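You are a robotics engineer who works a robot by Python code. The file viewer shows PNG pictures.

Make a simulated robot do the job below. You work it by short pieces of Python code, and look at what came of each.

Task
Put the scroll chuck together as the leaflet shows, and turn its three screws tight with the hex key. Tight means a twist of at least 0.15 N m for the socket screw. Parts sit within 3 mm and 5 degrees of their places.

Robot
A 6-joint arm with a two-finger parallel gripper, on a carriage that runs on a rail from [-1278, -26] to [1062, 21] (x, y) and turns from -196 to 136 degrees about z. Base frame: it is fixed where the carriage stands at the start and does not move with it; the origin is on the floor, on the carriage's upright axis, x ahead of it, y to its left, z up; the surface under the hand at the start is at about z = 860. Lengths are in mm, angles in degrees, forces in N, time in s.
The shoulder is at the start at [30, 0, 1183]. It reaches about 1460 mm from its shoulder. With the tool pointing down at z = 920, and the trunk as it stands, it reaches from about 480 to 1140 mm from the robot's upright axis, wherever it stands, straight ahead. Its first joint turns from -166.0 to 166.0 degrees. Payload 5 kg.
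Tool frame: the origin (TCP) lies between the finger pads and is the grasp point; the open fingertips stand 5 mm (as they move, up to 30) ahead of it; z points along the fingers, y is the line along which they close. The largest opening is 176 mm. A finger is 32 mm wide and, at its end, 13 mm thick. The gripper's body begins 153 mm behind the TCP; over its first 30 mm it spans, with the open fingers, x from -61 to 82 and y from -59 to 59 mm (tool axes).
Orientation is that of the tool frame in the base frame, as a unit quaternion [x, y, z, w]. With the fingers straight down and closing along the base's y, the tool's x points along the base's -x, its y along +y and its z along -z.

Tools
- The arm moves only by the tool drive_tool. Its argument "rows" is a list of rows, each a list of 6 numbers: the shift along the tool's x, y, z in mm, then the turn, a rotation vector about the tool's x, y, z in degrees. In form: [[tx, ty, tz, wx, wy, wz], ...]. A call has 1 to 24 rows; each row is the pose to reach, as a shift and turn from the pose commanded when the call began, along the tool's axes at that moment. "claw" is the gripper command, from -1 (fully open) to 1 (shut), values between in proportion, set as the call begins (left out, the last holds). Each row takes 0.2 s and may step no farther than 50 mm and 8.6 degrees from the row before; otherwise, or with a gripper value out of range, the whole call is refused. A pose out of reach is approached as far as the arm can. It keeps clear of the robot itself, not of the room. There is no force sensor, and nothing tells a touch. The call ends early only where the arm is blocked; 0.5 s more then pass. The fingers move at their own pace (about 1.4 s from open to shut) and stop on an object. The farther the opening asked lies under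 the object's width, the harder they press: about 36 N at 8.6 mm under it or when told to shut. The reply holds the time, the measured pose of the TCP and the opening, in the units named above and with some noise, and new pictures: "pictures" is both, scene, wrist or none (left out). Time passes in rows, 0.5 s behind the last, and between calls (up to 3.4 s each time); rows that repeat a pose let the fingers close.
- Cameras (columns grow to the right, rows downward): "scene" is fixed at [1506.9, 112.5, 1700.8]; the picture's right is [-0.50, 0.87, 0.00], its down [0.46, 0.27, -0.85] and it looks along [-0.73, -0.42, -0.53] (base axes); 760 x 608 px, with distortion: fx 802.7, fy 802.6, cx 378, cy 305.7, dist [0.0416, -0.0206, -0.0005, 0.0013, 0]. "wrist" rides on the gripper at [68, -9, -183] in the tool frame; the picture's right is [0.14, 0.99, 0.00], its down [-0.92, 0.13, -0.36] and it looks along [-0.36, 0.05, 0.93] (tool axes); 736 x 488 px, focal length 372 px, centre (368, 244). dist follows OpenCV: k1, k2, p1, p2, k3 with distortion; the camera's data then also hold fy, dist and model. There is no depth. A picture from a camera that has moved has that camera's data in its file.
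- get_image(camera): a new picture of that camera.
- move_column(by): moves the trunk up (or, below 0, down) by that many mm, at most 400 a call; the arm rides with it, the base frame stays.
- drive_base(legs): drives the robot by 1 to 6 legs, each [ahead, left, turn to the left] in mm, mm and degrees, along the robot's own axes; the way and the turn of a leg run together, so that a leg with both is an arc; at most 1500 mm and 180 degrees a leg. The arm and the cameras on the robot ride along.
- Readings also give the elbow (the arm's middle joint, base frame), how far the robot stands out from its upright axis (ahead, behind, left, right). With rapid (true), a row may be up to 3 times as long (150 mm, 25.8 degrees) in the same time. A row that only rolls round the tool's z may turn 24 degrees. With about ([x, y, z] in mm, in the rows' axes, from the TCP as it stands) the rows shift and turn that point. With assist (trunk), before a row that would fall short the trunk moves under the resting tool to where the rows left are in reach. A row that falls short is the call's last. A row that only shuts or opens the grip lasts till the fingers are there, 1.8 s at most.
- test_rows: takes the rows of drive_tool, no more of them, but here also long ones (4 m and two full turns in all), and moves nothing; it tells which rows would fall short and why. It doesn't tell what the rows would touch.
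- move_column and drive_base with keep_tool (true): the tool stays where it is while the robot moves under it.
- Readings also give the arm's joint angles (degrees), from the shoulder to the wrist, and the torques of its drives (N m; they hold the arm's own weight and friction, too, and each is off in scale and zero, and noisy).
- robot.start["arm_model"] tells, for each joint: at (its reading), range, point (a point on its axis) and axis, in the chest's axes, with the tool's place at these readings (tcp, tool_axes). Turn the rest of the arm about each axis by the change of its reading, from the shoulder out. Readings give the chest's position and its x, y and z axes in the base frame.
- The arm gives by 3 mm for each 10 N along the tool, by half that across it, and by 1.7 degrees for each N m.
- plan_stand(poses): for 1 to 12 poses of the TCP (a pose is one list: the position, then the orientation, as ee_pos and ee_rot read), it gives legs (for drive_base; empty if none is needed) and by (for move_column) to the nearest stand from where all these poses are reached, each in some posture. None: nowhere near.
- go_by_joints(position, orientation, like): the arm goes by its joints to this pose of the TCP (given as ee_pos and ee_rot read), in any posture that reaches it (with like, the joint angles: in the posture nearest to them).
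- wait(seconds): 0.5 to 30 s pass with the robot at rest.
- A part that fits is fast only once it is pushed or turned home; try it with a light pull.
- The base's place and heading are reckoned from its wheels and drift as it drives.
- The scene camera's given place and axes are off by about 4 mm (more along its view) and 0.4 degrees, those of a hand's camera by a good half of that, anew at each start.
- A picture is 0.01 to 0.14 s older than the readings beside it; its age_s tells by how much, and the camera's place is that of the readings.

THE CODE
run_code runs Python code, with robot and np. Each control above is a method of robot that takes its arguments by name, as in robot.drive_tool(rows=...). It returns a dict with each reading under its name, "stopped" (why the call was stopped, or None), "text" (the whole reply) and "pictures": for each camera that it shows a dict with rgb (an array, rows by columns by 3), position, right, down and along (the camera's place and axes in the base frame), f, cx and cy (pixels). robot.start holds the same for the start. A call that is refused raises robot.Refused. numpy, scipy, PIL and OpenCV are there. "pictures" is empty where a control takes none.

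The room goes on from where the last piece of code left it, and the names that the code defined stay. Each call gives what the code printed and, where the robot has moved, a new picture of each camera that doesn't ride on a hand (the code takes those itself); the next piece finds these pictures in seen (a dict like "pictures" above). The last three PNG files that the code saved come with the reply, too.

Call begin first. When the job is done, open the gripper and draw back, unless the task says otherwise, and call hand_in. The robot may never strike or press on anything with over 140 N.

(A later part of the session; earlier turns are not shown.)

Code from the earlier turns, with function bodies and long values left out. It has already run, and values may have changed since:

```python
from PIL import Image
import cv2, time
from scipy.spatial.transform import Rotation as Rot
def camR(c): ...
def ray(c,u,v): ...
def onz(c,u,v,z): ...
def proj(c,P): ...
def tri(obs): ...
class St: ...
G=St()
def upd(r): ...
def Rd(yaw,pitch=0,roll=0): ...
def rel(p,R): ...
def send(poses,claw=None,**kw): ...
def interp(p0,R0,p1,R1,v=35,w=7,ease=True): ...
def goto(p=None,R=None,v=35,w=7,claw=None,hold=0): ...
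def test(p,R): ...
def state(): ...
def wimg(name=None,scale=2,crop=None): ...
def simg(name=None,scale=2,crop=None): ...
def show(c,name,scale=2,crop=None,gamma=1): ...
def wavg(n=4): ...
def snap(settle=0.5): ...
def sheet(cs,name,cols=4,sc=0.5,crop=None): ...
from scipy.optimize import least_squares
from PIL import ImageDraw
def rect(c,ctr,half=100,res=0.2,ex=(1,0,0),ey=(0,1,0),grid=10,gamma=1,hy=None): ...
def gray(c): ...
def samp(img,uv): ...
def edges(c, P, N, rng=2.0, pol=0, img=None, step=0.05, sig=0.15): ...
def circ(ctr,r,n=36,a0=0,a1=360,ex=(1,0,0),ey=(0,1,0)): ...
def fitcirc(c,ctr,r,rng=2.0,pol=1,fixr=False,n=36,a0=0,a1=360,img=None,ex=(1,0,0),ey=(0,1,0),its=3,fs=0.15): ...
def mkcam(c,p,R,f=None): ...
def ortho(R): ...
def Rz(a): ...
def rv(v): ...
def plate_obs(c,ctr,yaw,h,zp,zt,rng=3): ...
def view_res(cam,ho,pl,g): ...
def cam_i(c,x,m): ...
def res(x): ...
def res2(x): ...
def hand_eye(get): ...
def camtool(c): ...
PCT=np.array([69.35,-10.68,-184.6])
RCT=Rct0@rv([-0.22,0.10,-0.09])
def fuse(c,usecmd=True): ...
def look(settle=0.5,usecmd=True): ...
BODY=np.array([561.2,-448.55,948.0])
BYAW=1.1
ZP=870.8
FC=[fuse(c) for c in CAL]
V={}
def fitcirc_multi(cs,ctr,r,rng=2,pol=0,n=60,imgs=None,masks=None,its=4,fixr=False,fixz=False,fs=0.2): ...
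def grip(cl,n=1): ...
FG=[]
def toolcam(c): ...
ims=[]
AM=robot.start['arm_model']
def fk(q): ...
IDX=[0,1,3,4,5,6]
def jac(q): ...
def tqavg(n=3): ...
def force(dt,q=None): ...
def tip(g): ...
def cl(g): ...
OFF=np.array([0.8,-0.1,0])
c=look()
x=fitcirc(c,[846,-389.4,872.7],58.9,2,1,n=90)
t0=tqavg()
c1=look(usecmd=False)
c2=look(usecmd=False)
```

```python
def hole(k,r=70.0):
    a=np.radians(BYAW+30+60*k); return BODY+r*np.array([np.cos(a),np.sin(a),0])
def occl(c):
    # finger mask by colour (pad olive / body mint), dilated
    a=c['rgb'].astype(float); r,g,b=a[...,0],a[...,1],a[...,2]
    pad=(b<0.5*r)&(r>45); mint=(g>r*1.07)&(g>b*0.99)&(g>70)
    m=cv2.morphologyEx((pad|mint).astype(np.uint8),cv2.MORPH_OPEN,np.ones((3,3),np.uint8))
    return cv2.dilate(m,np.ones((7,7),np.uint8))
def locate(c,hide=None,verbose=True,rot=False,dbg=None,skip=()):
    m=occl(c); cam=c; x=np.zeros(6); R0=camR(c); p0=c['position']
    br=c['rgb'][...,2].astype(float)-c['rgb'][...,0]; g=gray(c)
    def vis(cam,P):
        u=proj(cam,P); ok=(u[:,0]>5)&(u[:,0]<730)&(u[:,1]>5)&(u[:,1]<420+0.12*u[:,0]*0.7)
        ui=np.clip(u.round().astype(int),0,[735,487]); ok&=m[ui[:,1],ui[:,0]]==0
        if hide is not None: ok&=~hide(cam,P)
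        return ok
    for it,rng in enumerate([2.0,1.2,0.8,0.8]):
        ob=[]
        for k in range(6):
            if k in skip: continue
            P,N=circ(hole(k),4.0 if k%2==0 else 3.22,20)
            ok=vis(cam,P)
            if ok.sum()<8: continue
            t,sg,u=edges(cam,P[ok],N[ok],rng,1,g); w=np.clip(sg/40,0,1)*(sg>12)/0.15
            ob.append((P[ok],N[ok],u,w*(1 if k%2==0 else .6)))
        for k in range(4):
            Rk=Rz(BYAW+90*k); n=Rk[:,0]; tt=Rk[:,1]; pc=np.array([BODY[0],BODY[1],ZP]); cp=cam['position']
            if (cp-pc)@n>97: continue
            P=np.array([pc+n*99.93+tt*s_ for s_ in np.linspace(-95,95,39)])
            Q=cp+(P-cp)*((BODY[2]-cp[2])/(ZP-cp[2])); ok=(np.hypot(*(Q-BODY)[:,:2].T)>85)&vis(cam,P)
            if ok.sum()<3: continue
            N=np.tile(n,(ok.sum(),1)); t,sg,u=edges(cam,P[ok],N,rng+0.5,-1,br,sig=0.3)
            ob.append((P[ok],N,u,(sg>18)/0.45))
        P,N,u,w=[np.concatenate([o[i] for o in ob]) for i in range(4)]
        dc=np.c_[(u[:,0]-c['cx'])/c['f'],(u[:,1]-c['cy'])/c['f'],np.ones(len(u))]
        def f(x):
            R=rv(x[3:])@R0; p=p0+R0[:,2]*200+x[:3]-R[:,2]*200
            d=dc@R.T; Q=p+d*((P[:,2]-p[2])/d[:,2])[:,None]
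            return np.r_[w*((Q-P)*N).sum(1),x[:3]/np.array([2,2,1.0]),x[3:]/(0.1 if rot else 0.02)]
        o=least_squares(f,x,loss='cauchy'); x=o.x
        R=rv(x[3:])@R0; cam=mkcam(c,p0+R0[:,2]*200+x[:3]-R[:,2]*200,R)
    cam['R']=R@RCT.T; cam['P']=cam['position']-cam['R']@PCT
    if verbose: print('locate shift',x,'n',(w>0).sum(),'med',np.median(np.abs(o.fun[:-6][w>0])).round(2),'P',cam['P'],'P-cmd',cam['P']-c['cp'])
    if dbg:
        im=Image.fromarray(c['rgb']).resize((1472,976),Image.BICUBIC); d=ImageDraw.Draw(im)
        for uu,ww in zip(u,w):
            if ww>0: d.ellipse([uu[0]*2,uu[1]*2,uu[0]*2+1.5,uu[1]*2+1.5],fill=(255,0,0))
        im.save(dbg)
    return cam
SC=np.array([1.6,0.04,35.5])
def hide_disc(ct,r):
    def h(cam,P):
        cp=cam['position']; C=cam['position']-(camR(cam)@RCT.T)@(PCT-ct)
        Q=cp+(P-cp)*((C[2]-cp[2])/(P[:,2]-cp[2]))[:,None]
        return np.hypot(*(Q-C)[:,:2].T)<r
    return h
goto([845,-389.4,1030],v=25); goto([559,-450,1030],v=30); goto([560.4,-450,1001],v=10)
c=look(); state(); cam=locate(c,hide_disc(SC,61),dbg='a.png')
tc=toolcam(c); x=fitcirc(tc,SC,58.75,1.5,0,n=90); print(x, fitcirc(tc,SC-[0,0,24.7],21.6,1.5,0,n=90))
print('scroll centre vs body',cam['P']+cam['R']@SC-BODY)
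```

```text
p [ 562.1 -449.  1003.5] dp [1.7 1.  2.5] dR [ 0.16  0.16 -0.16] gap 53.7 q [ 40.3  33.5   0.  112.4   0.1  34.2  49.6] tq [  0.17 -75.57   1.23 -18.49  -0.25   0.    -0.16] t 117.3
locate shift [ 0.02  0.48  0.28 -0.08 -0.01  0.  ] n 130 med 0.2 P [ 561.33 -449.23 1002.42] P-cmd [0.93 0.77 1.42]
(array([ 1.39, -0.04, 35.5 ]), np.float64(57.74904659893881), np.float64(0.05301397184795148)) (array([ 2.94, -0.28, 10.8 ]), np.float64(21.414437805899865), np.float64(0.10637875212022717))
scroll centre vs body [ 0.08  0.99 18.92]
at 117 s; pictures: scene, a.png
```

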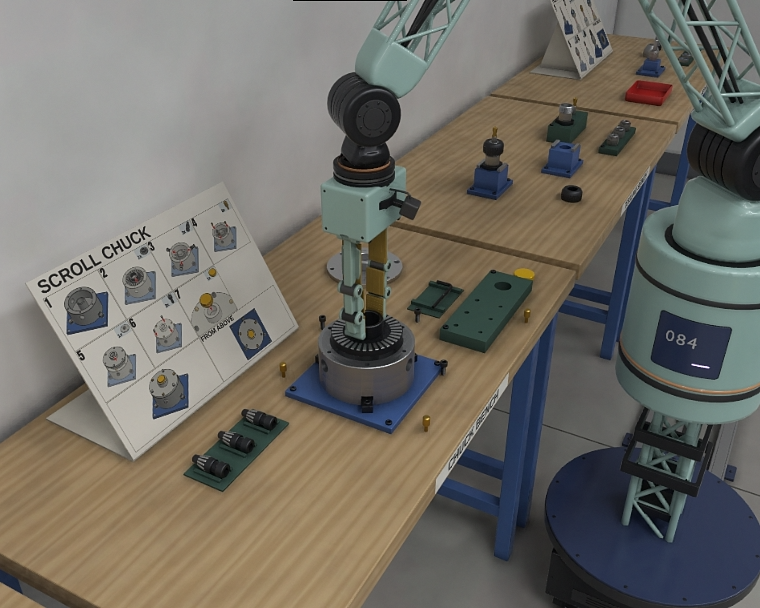

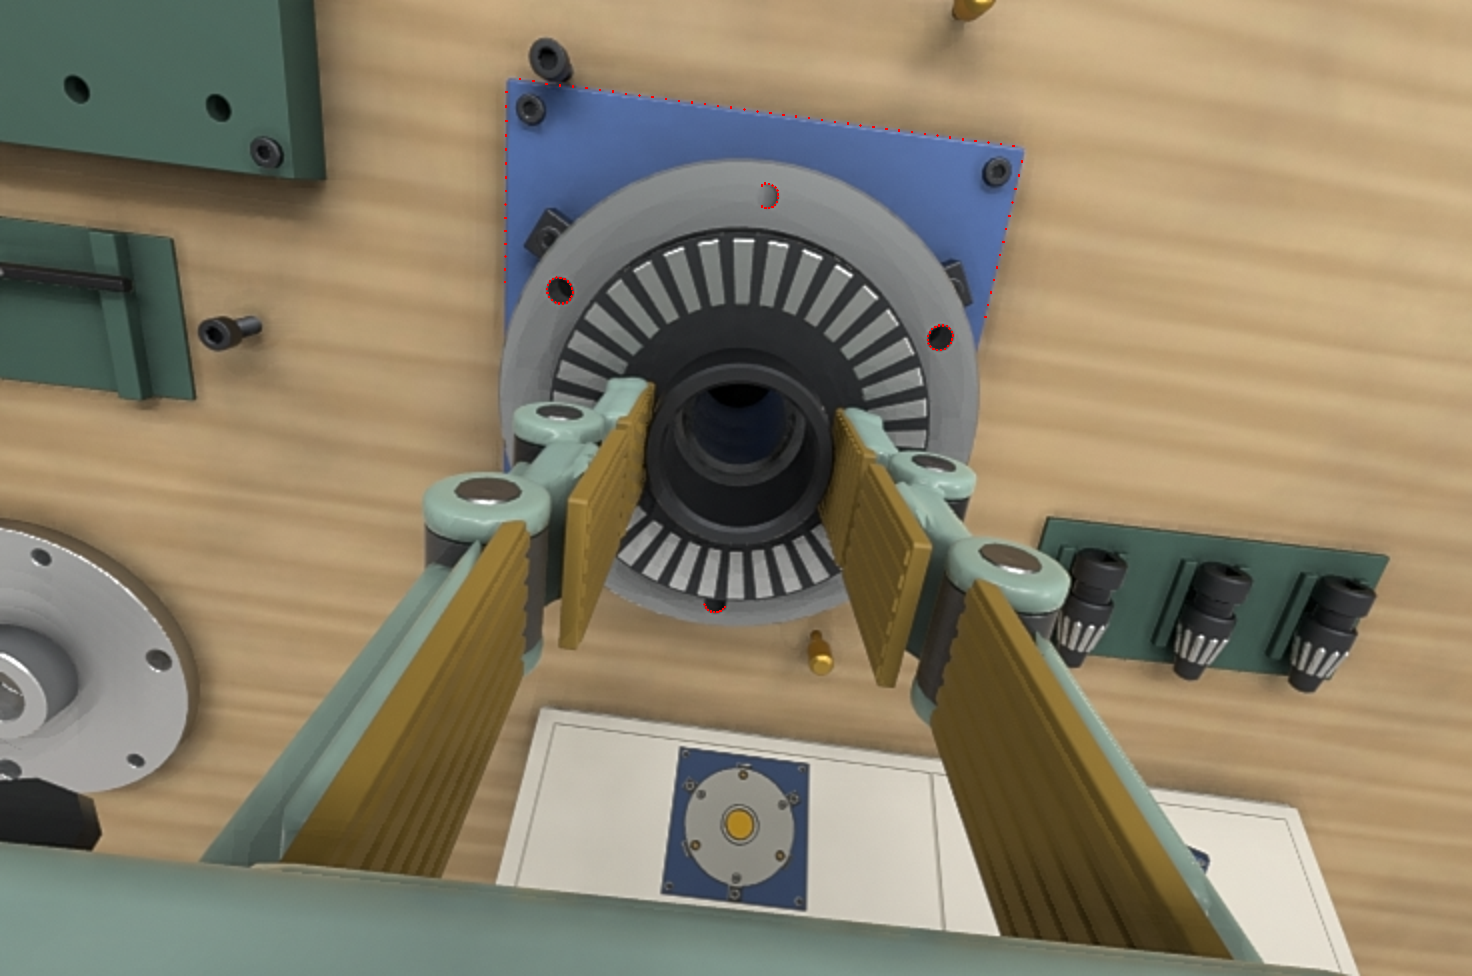

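```python
goto(G.cp+[-0.1,-1.0,-4],v=4); c=look(); cam=locate(c,hide_disc(SC,61)); e=cam['P']+cam['R']@SC-BODY; print('e',e)
goto(G.cp+[-e[0],-e[1],-1],v=4); c=look(); cam=locate(c,hide_disc(SC,61)); e=cam['P']+cam['R']@SC-BODY; print('e',e)
t0=tqavg(2)
for i in range(6):
    goto(G.cp+[0,0,-2],v=2); F=force(tqavg(1)-t0); c=look(0,False); cam=locate(c,hide_disc(SC,61),verbose=False); e=cam['P']+cam['R']@SC-BODY
    print(G.cp,'e',e,'P-cmd',cam['P']-G.cp,'F',F)
    if F[2]>7: break
show(c,'a.png')
```

```text
locate shift [ 0.13 -0.07  0.27 -0.06 -0.01 -0.09] n 131 med 0.22 P [ 561.33 -451.22  997.44] P-cmd [ 1.03 -0.22  0.44]
e [ 0.08 -0.99 13.94]
locate shift [-0.42 -0.03  0.16 -0.01  0.    0.04] n 132 med 0.22 P [ 561.01 -450.64  996.44] P-cmd [ 0.79 -0.62  0.44]
e [-0.2  -0.38 12.95]
[ 560.22 -450.01  994.  ] e [-0.44  0.33 10.6 ] P-cmd [0.59 0.08 0.09] F [0.12 0.2  0.57]
[ 560.22 -450.01  992.  ] e [-0.1   0.08  8.54] P-cmd [ 0.95 -0.15  0.03] F [ 0.25  0.34 -0.17]
[ 560.22 -450.01  990.  ] e [ 0.06 -0.06  6.8 ] P-cmd [ 1.1 -0.3  0.3] F [0.22 0.27 0.32]
[ 560.22 -450.01  988.  ] e [-0.08 -0.3   3.9 ] P-cmd [ 0.88 -0.58 -0.61] F [0.08 0.47 0.35]
[ 560.22 -450.01  986.  ] e [-0.23  0.26  1.56] P-cmd [ 0.78  0.04 -0.94] F [ 0.74 -0.38  0.24]
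[ 560.22 -450.01  984.  ] e [-0.09  0.17 -0.2 ] P-cmd [ 0.94 -0.07 -0.71] F [0.24 0.1  0.38]
at 127 s; pictures: scene, a.png
```

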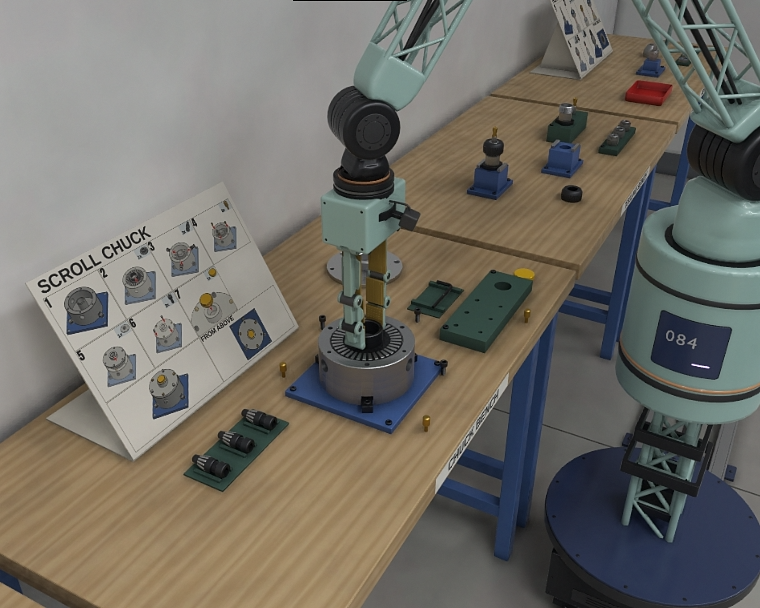

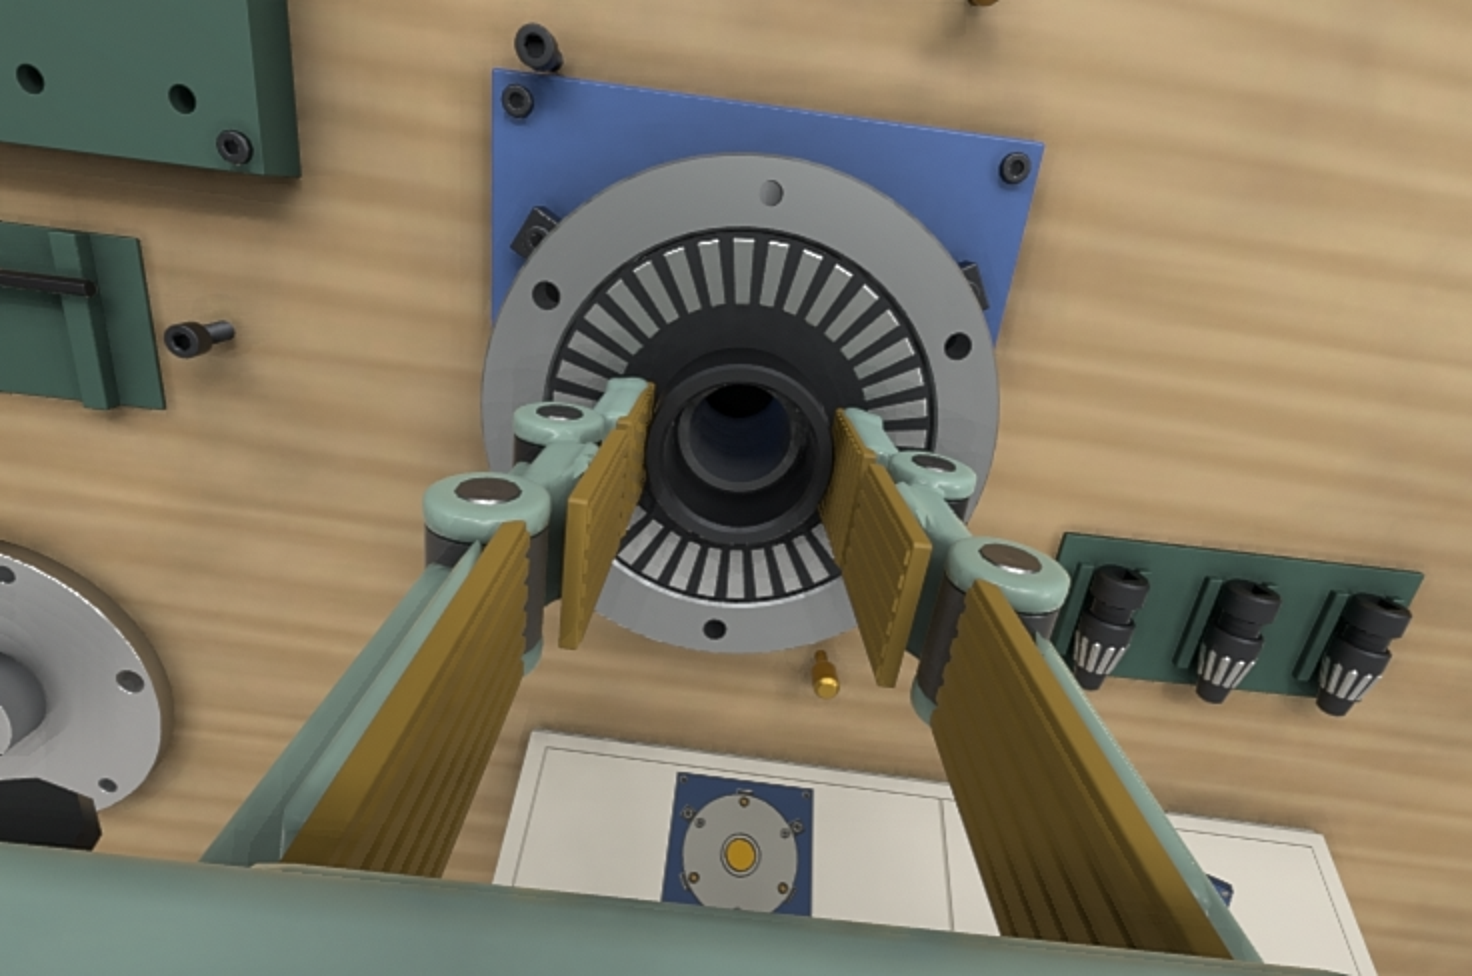

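```python
def step(d,t0,hide=None,v=2.5,pt=None,**kw):
    goto(G.cp+np.array(d,float),v=v); F=force(tqavg(1)-t0); c=look(0,False); cam=locate(c,hide,verbose=False,**kw)
    e=None if pt is None else cam['P']+cam['R']@pt-BODY
    print(G.cp,'e',e,'P-cmd',cam['P']-G.cp,'F',F,'gap',G.gap); G.cam=cam; return F
for i in range(22):
    F=step([0,0,-5 if G.cp[2]>957 else -2],t0,hide_disc(SC,61),pt=SC)
    if F[2]>13: break
show(G.cam,'a.png')
```

```text
[ 560.22 -450.01  979.  ] e [-0.1   0.47 -4.46] P-cmd [0.89 0.26 0.04] F [ 0.31 -0.76 -0.28] gap 53.7
[ 560.22 -450.01  974.  ] e [ 0.34 -0.09 -9.64] P-cmd [ 1.38 -0.36 -0.14] F [-0.11  0.95 -0.31] gap 53.7
[ 560.22 -450.01  969.  ] e [ -0.28   0.03 -14.21] P-cmd [ 0.68 -0.2   0.29] F [ 1.39  0.3  -0.1 ] gap 53.7
[ 560.22 -450.01  964.  ] e [ -0.     0.11 -19.14] P-cmd [ 1.01 -0.08  0.35] F [ 0.56 -0.04 -0.53] gap 53.7
[ 560.22 -450.01  959.  ] e [ -0.28   0.1  -23.45] P-cmd [ 0.73 -0.14  1.04] F [ 0.79  0.21 -0.47] gap 53.7
[ 560.22 -450.01  954.  ] e [ -0.11   0.12 -28.48] P-cmd [ 0.92 -0.1   1.01] F [ 0.86  0.07 -0.15] gap 53.7
[ 560.22 -450.01  952.  ] e [  0.07  -0.01 -30.81] P-cmd [ 1.02 -0.25  0.68] F [ 0.25 -0.12 -0.76] gap 53.7
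[ 560.22 -450.01  950.  ] e [ -0.14   0.59 -32.62] P-cmd [0.86 0.36 0.87] F [ 1.08 -1.17  0.29] gap 53.7
[ 560.22 -450.01  948.  ] e [  0.04   0.49 -34.49] P-cmd [1.06 0.23 1.  ] F [ 0.68 -0.16 -0.69] gap 53.7
[ 560.22 -450.01  946.  ] e [  0.19   0.3  -35.07] P-cmd [1.19 0.05 2.42] F [ 0.16 -0.29  5.73] gap 53.7
[ 560.22 -450.01  944.  ] e [ -0.3    0.1  -35.07] P-cmd [ 0.71 -0.2   4.42] F [ 1.43  0.86 14.21] gap 53.7
at 140 s; pictures: scene, a.png
```

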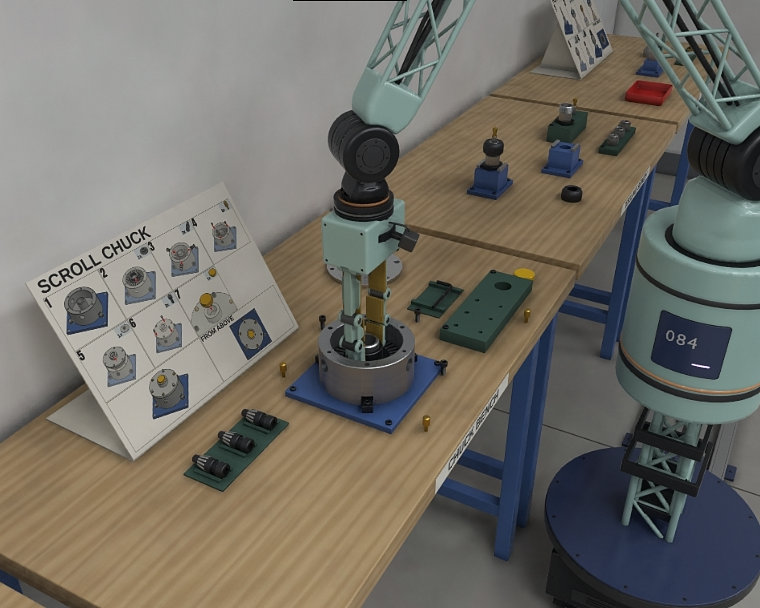

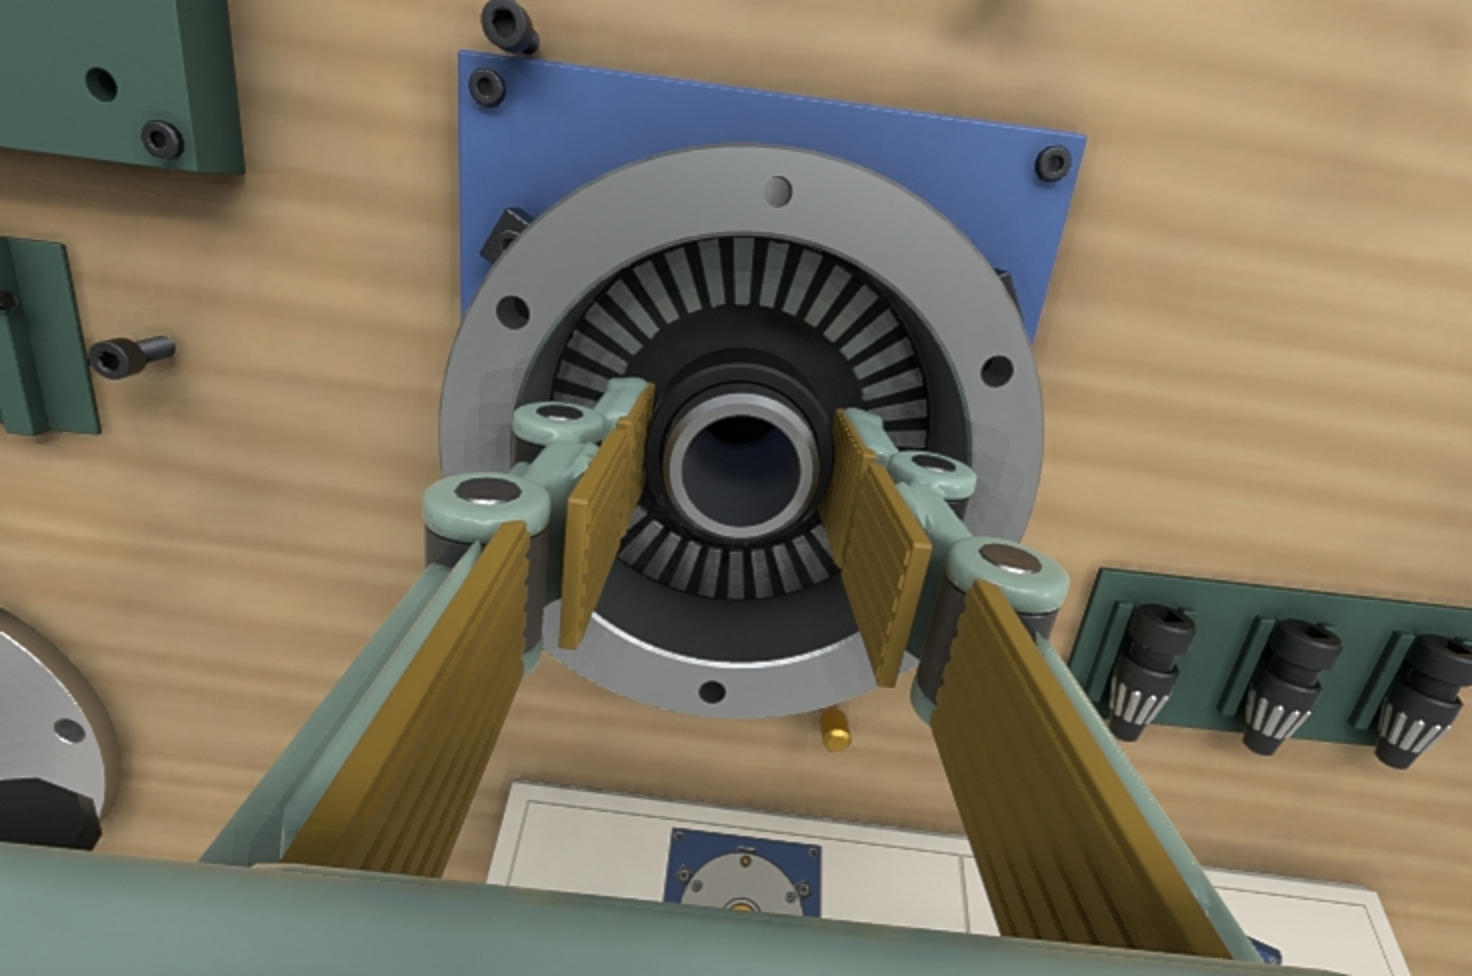

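```python
F=step([0,0,-1.5],t0,hide_disc(SC,61),pt=SC)
goto(G.cp+[0,0,3],v=3)
grip(cl(62),3); state()
goto(G.cp+[0,0,30],v=6); goto(G.cp+[0,0,50],v=20,claw=cl(120))
c=look(); cam=locate(c); V['after_scroll']=cam
goto([561,-385,1000],Rd(90,-15)); 
goto([561,-350,975],Rd(90,-30),v=20); state(); c=look(); V['h1']=locate(c); 
sheet([cam,c],'a.png',1,1.5)
```

```text
[ 560.22 -450.01  942.5 ] e [ -0.3    0.1  -35.07] P-cmd [ 0.71 -0.18  5.92] F [ 0.13  0.97 20.36] gap 53.7
p [ 561.5 -451.   945.2] dp [ 1.28 -0.99 -0.3 ] dR [-0.08 -0.24  0.  ] gap 62.5 q [ 40.4  37.6   0.  113.9   0.   28.3  49.6] tq [  0.59 -70.3    1.52 -13.07  -0.4   -0.12  -0.08] t 142.1
locate shift [ 0.16  0.5   0.71 -0.02  0.01 -0.05] n 199 med 0.33 P [ 561.23 -450.85 1028.04] P-cmd [ 1.01 -0.83  2.54]
p [ 560.5 -349.   973.8] dp [-0.5  1.  -1.2] dR [ 0.34 -0.09  0.28] gap 120.0 q [ 19.2  33.    0.  131.4 -81.   28.3 147.7] tq [  1.22 -60.29   1.41  -9.83  -0.78   0.89  -0.06] t 147.8
locate shift [ 0.86 -0.25 -0.23 -0.01  0.06  0.  ] n 152 med 0.6 P [ 561.37 -349.54  973.79] P-cmd [ 0.37  0.46 -1.21]
at 148 s; pictures: scene, a.png
```

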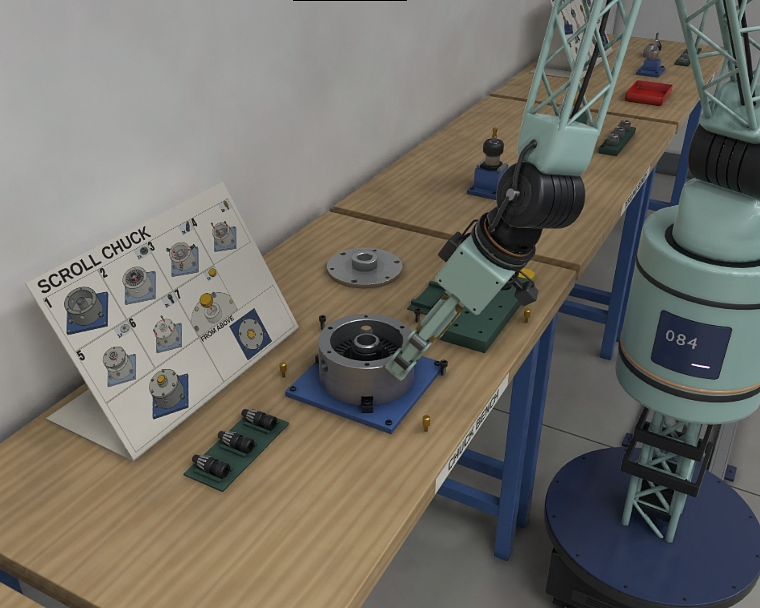

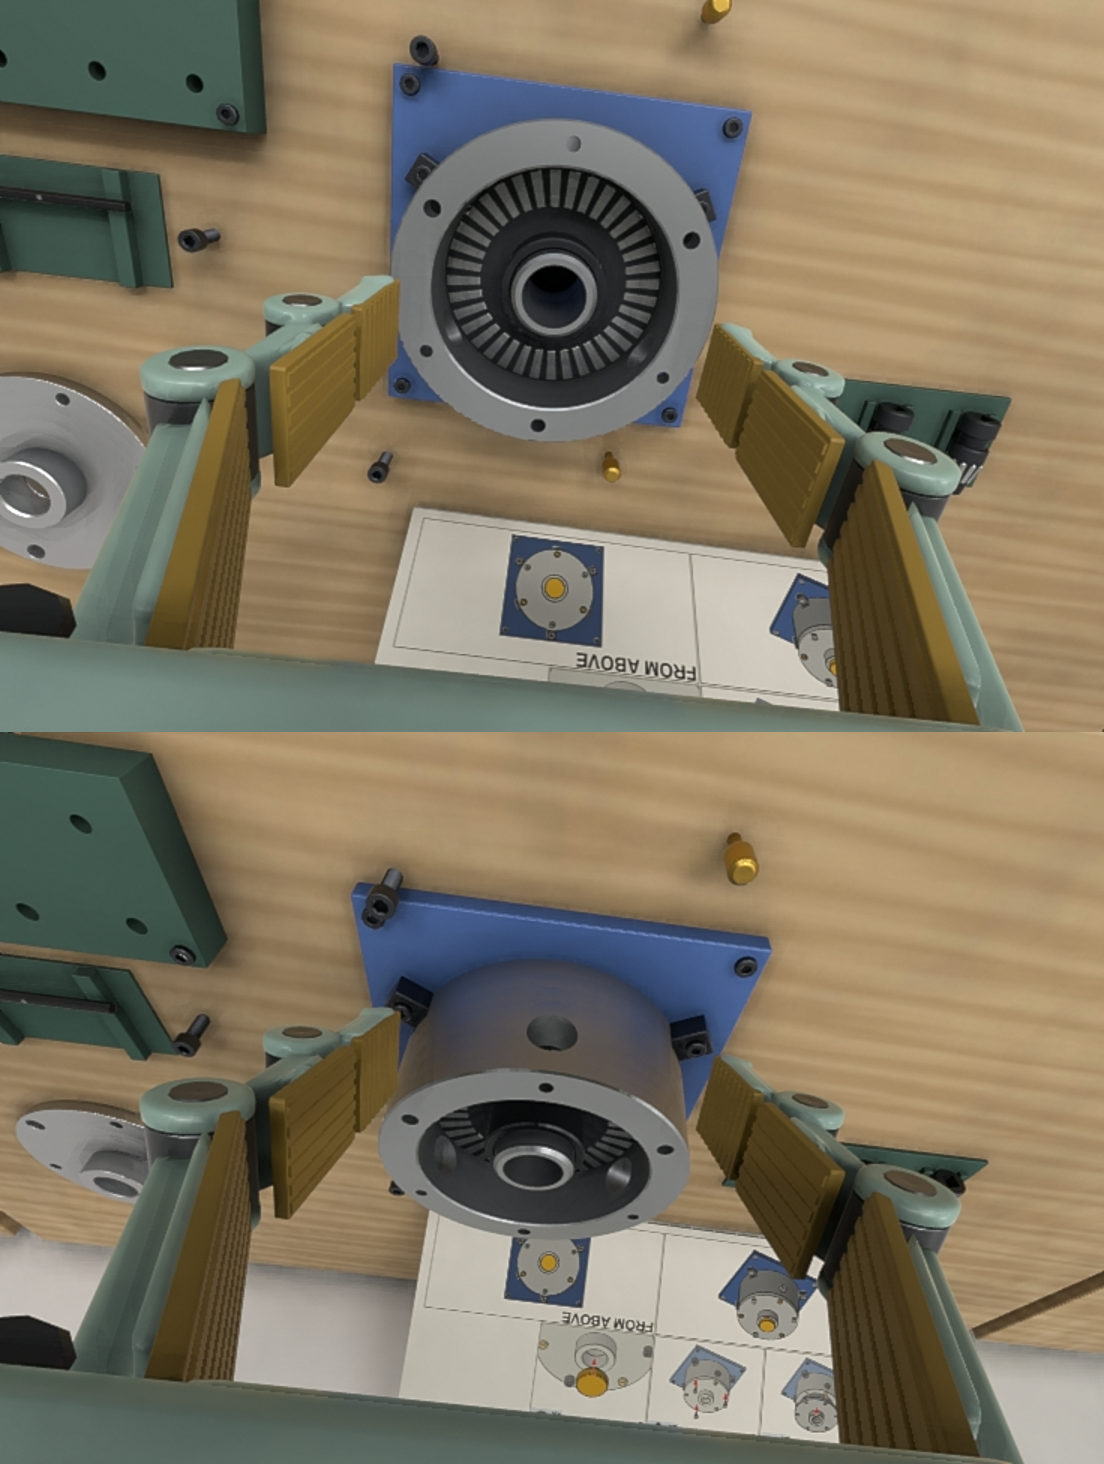

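```python
def bore(k):
    a=np.radians(BYAW+30+60*k); n=np.array([np.cos(a),np.sin(a),0]); t=np.array([-n[1],n[0],0]); return n,t
ims=[]
CL=[locate(c,verbose=False) for c in FC]
for k,c in [(1,V['h1']),(1,CL[2]),(5,V['pi2']),(3,CL[10]),(3,CL[14]),(5,CL[14])]:
    n,t=bore(k); ct=np.array([BODY[0],BODY[1],924])+79.7*n
    ims.append(rect(c,ct,28,0.12,ex=t,ey=(0,0,1),grid=4,gamma=0.8))
sheet(ims,'a.png',3,1)
```

```text
at 148 s; pictures: a.png
```

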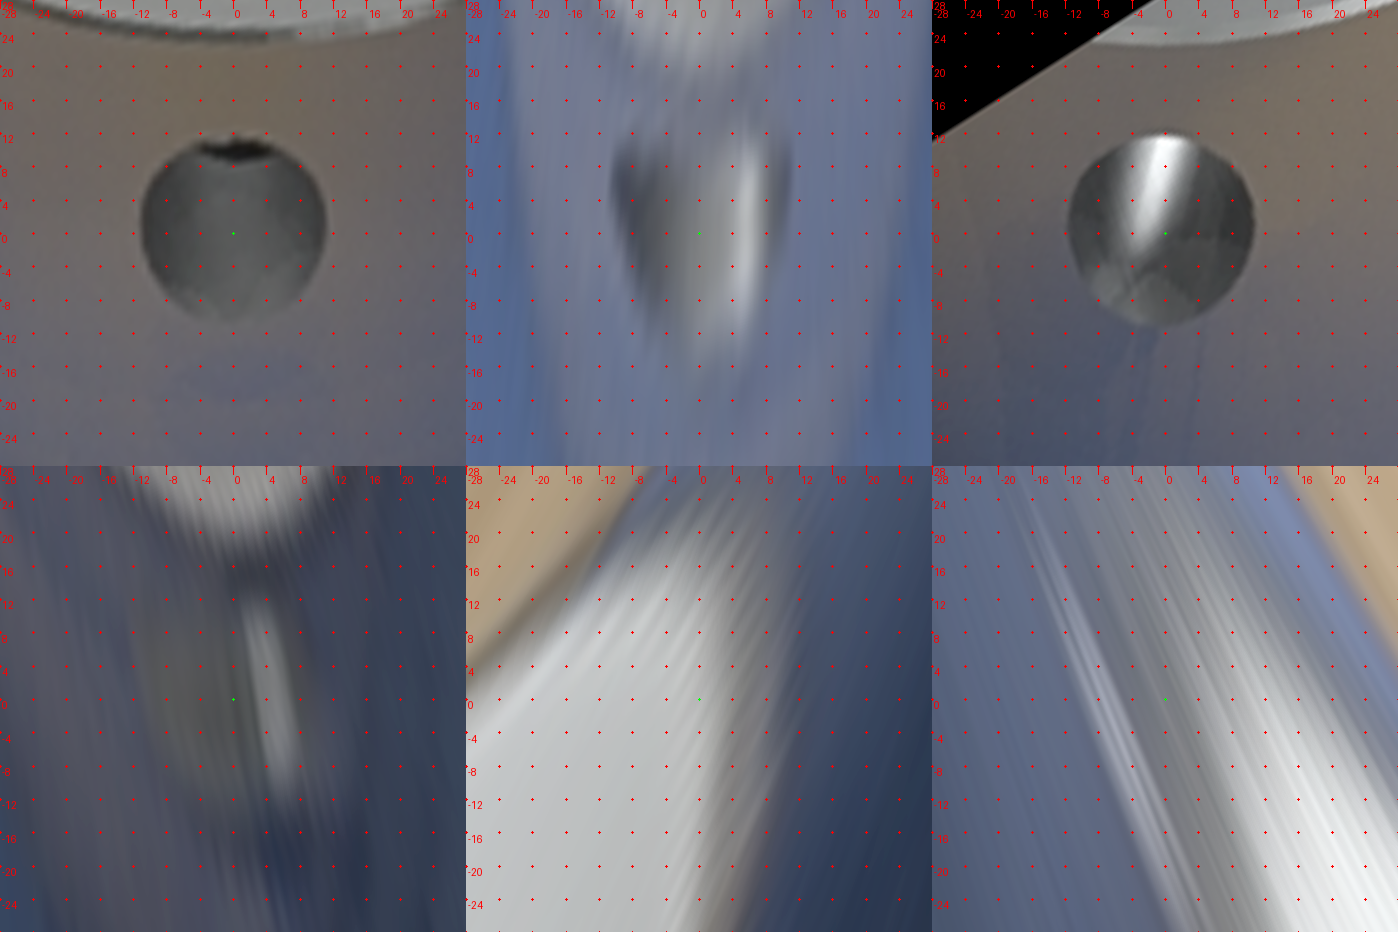

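```python
goto([600,-370,1020],Rd(90,-15),v=25); goto([790,-420,990],Rd(90,-15)); goto([800,-450,935],Rd(90,-35),v=20); state()
V['pi3']=look(); 
goto([800,-490,945],Rd(90,0),v=20); V['pi4']=look()
ax=Rz(1.1)
sheet([rect(V['pi3'],[802,-510,875],85,0.12,ex=ax[:,0],ey=(0,0,1),hy=25,grid=5,gamma=0.5),rect(V['pi4'],[802,-510,875],85,0.12,ex=ax[:,0],ey=(0,0,1),hy=25,grid=5,gamma=0.5)],'a.png',1,1)
show(V['pi3'],'b.png',4,(190,130,550,350),0.6)
```

```text
p [ 801.1 -450.1  935.2] dp [ 1.1 -0.1  0.2] dR [ 0.46  0.08 -0.28] gap 120.0 q [ 18.7  48.8   0.   97.7 -60.6  38.2 122.3] tq [  0.27 -83.21   1.59 -15.6   -1.38   0.64   0.  ] t 153.0
at 156 s; pictures: scene, a.png, b.png
```

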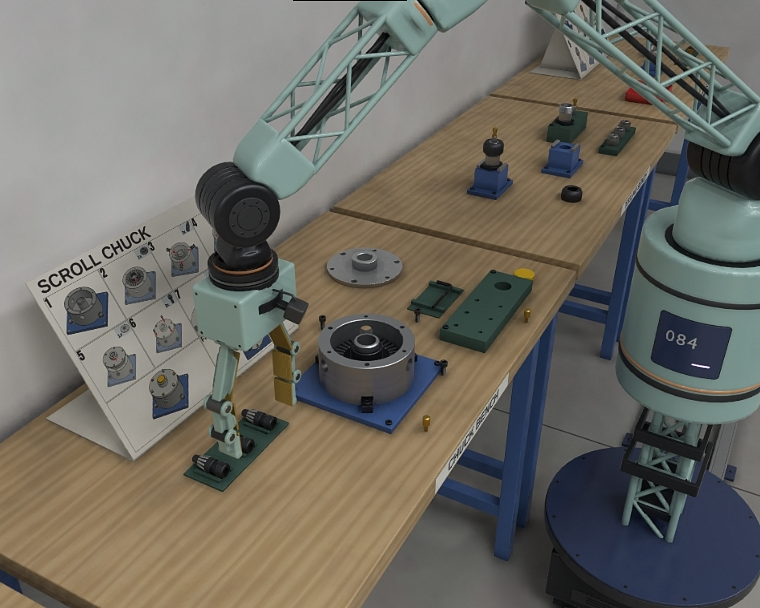

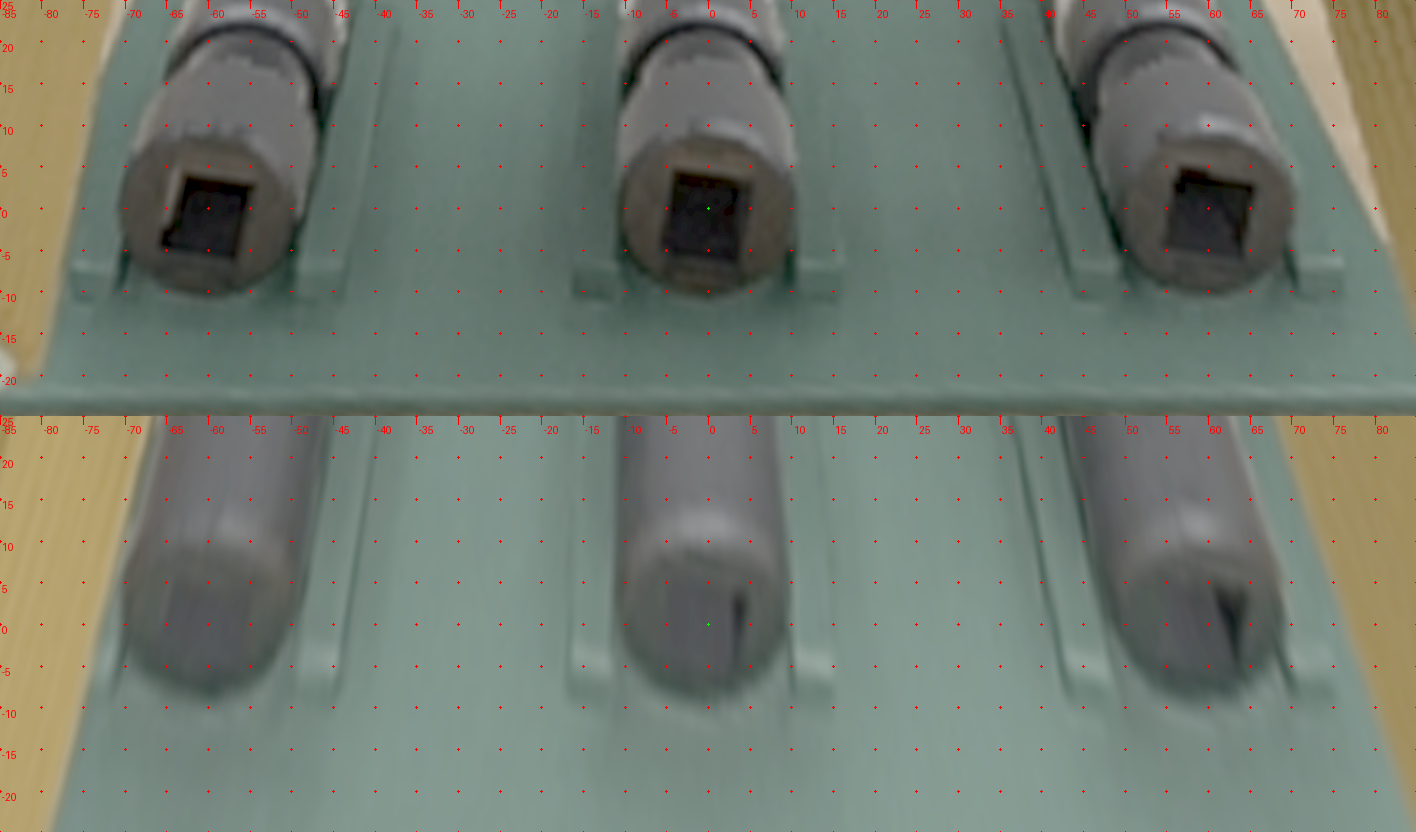

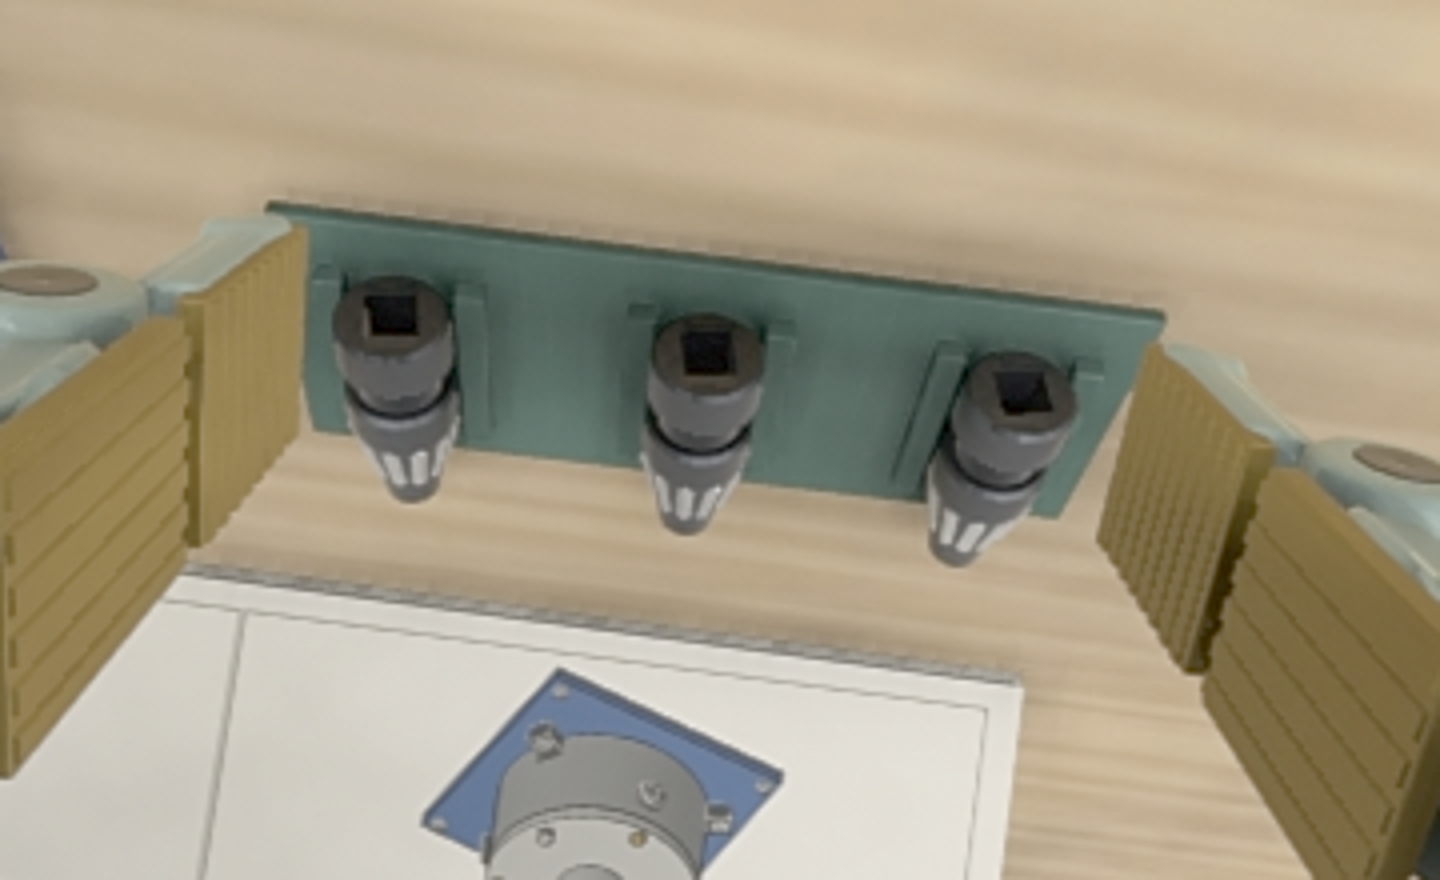

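```python
def yaw_now(): return np.degrees(np.arctan2(G.cR[1,0],G.cR[0,0]))
def turn_to(yaw,p=None,q7lim=168,v=35,w=12):
    # tool straight down; pick the turning direction that keeps joint 7 in range
    p=G.cp if p is None else np.array(p,float)
    bx,by,bh=G.r['robot x, y, heading']
    az=lambda P: np.degrees(np.arctan2(P[1]-by,P[0]-bx))
    y0=yaw_now(); d=(yaw-y0+180)%360-180; daz=az(p)-az(G.cp)
    best=min([d,d+360,d-360],key=lambda dd:(abs(G.q[6]-dd+daz)>q7lim,abs(dd)))
    assert abs(G.q[6]-best+daz)<=q7lim+3, 'q7 out of range'
    dist=np.linalg.norm(p-G.cp); n=int(np.ceil(max(dist/v,abs(best)/(7.5 if dist>0.01 else w),1)))
    wts=np.array([.5]+[1]*(n-1)+[.5]) if n>2 else np.ones(n); ts=np.cumsum(wts)/wts.sum()
    ps=[(G.cp+(p-G.cp)*t,Rd(y0+best*t)) for t in ts]
    per=int(min(24,max(1,160//(abs(best)/n+1e-6))))
    for i in range(0,len(ps),per):
        if not send(ps[i:i+per]): return False
    return True
goto([760,-500,1000],claw=cl(40)); turn_to(271.1); state()
goto(np.array([742,-507.3,925])-OFF,v=20); c=look(); state()
tc=toolcam(c)
zz=c['P'][2]-874
Image.fromarray(rect(tc,[30,0,zz],45,0.08,ex=(1,0,0),ey=(0,-1,0),hy=28,grid=5,gamma=0.55)).save('a.png'); show(c,'b.png')
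```

```text
p [ 760.6 -499.7 1000.9] dp [0.6 0.3 0.9] dR [-0.08  0.24  0.03] gap 39.8 q [  34.3   46.     0.    84.2   -0.1   50.  -125.4] tq [  0.58 -86.04   1.23 -19.34  -0.36  -0.01  -0.05] t 160.6
p [ 742.8 -508.9  926.1] dp [ 1.6 -1.7  1.1] dR [ 0.    0.   -0.21] gap 39.8 q [  35.5   49.4    0.    87.5   -0.1   43.2 -126.4] tq [  0.33 -86.99   1.52 -17.82  -0.42  -0.03  -0.12] t 162.6
at 163 s; pictures: scene, a.png, b.png
```

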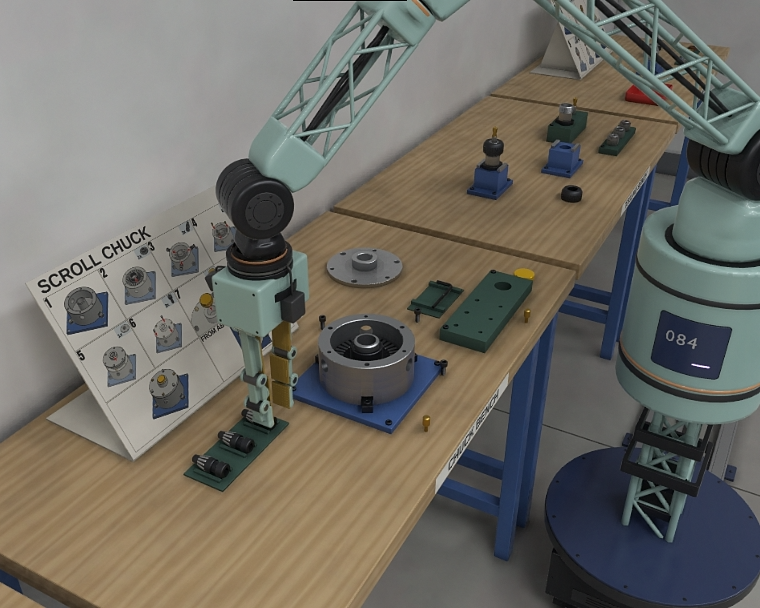

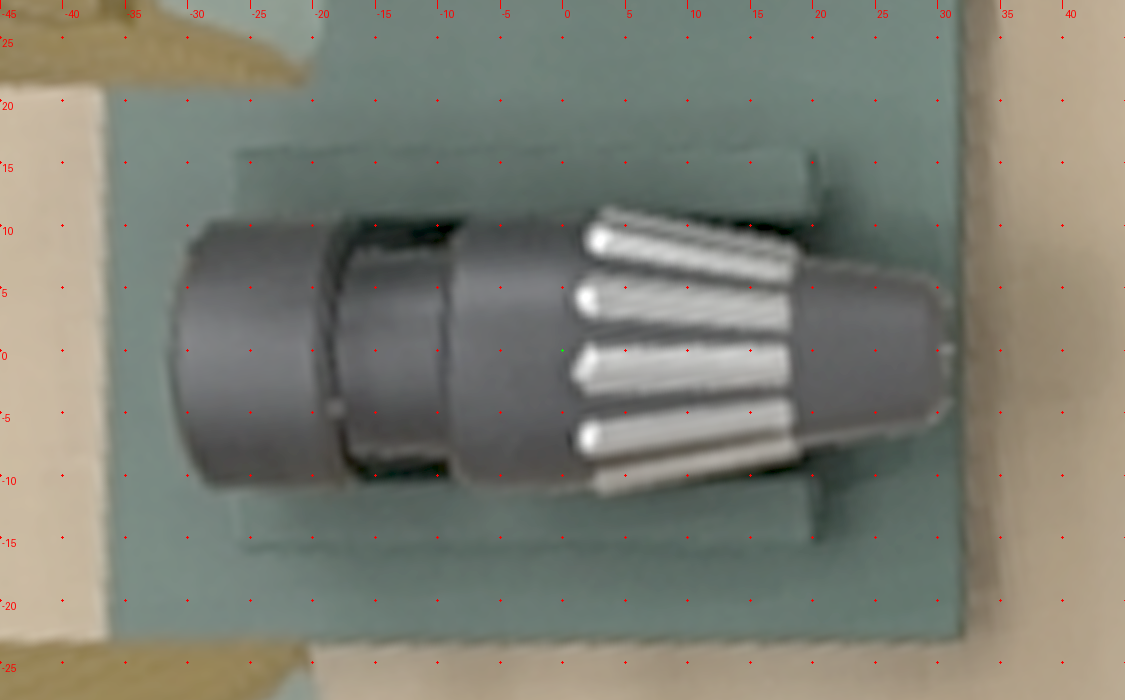

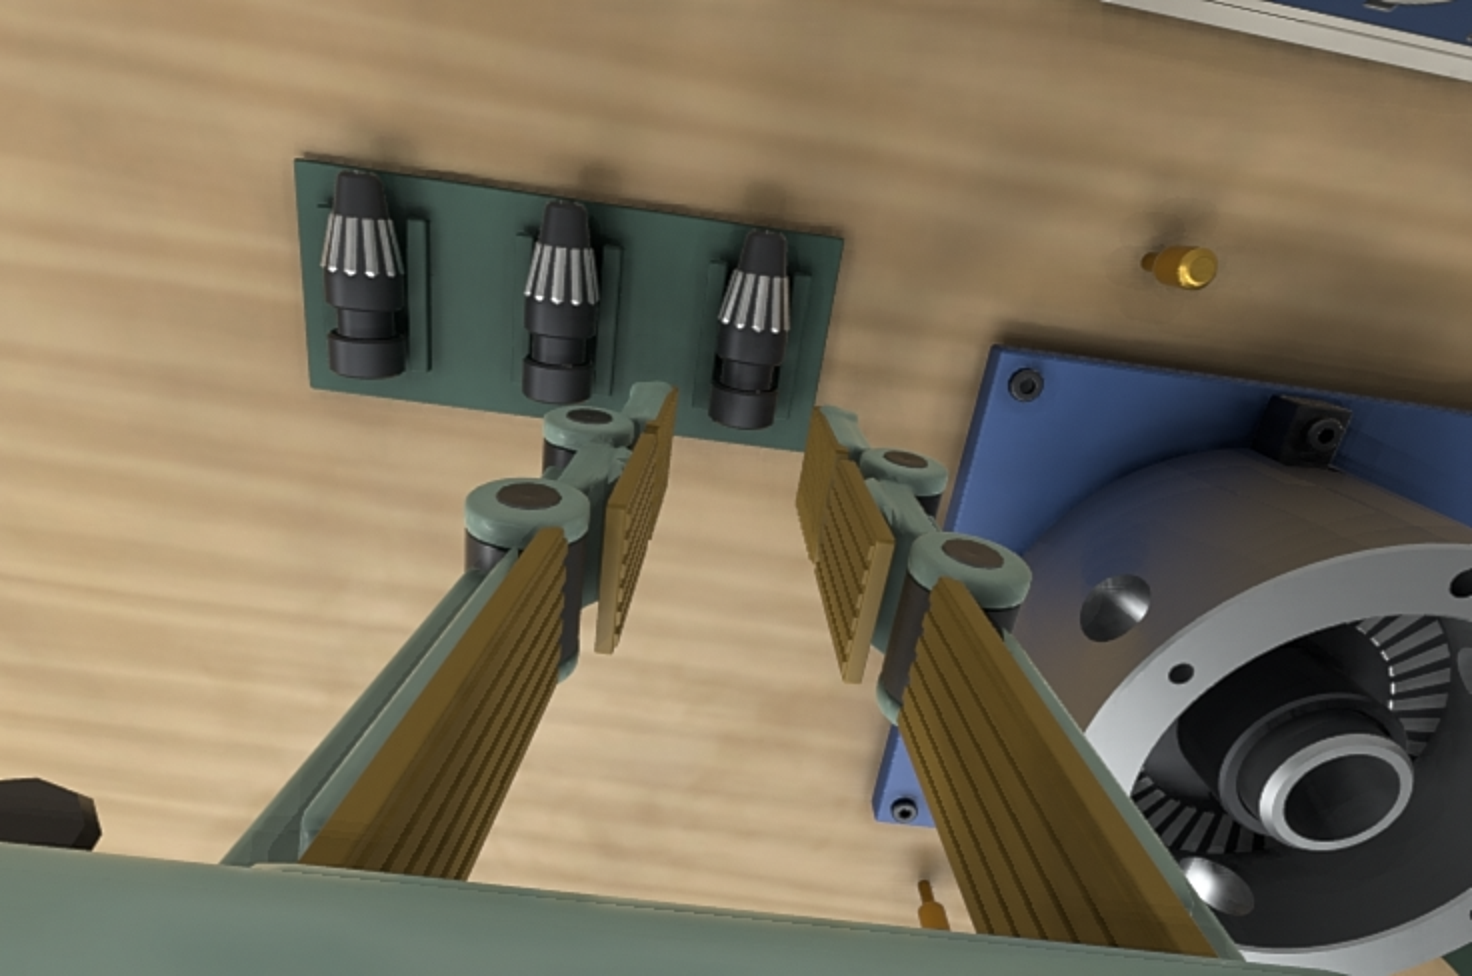

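```python
def pview(c,zz=24,gamma=0.55): return rect(toolcam(c),[30,0,zz],45,0.1,ex=(1,0,0),ey=(0,-1,0),hy=20,grid=5,gamma=gamma)
grip(cl(34))
goto(np.array([742,-505.2,898.3])-OFF,v=8); c=look(); state(); t0=tqavg(2); print(c['P'])
grip(cl(24),2); grip(1,3); c1=look(usecmd=False); state(); print(force(tqavg(2)-t0),c1['P'])
goto(G.cp+[0,0,20],v=6); c2=look(); state()
sheet([pview(x) for x in (c,c1,c2)],'a.png',1,1)
```

```text
p [ 742.2 -506.1  898.6] dp [ 1.  -1.   0.3] dR [ 0.    0.   -0.21] gap 33.4 q [  35.4   51.     0.    88.1   -0.1   41.  -126.2] tq [  0.52 -87.82   1.68 -16.97  -0.4   -0.02  -0.1 ] t 165.0
[ 742.49 -505.94  898.5 ]
p [ 742.9 -507.4  896.9] dp [ 1.7 -2.3 -1.4] dR [ 0.08  0.08 -0.13] gap 21.6 q [  35.4   51.     0.    88.1    0.    40.9 -126.3] tq [  0.33 -87.68   1.2  -16.78  -0.42  -0.02  -0.08] t 169.1
[ 0.06 -0.24  0.41] [ 743.16 -506.97  897.69]
p [ 742.5 -505.5  918.4] dp [ 1.3 -0.4  0.1] dR [ 0.16  0.16 -0.13] gap 21.6 q [  35.3   49.8    0.    87.9    0.    42.4 -126.3] tq [  0.44 -88.32   1.5  -18.02  -0.43  -0.01  -0.12] t 172.0
at 172 s; pictures: scene, a.png
```

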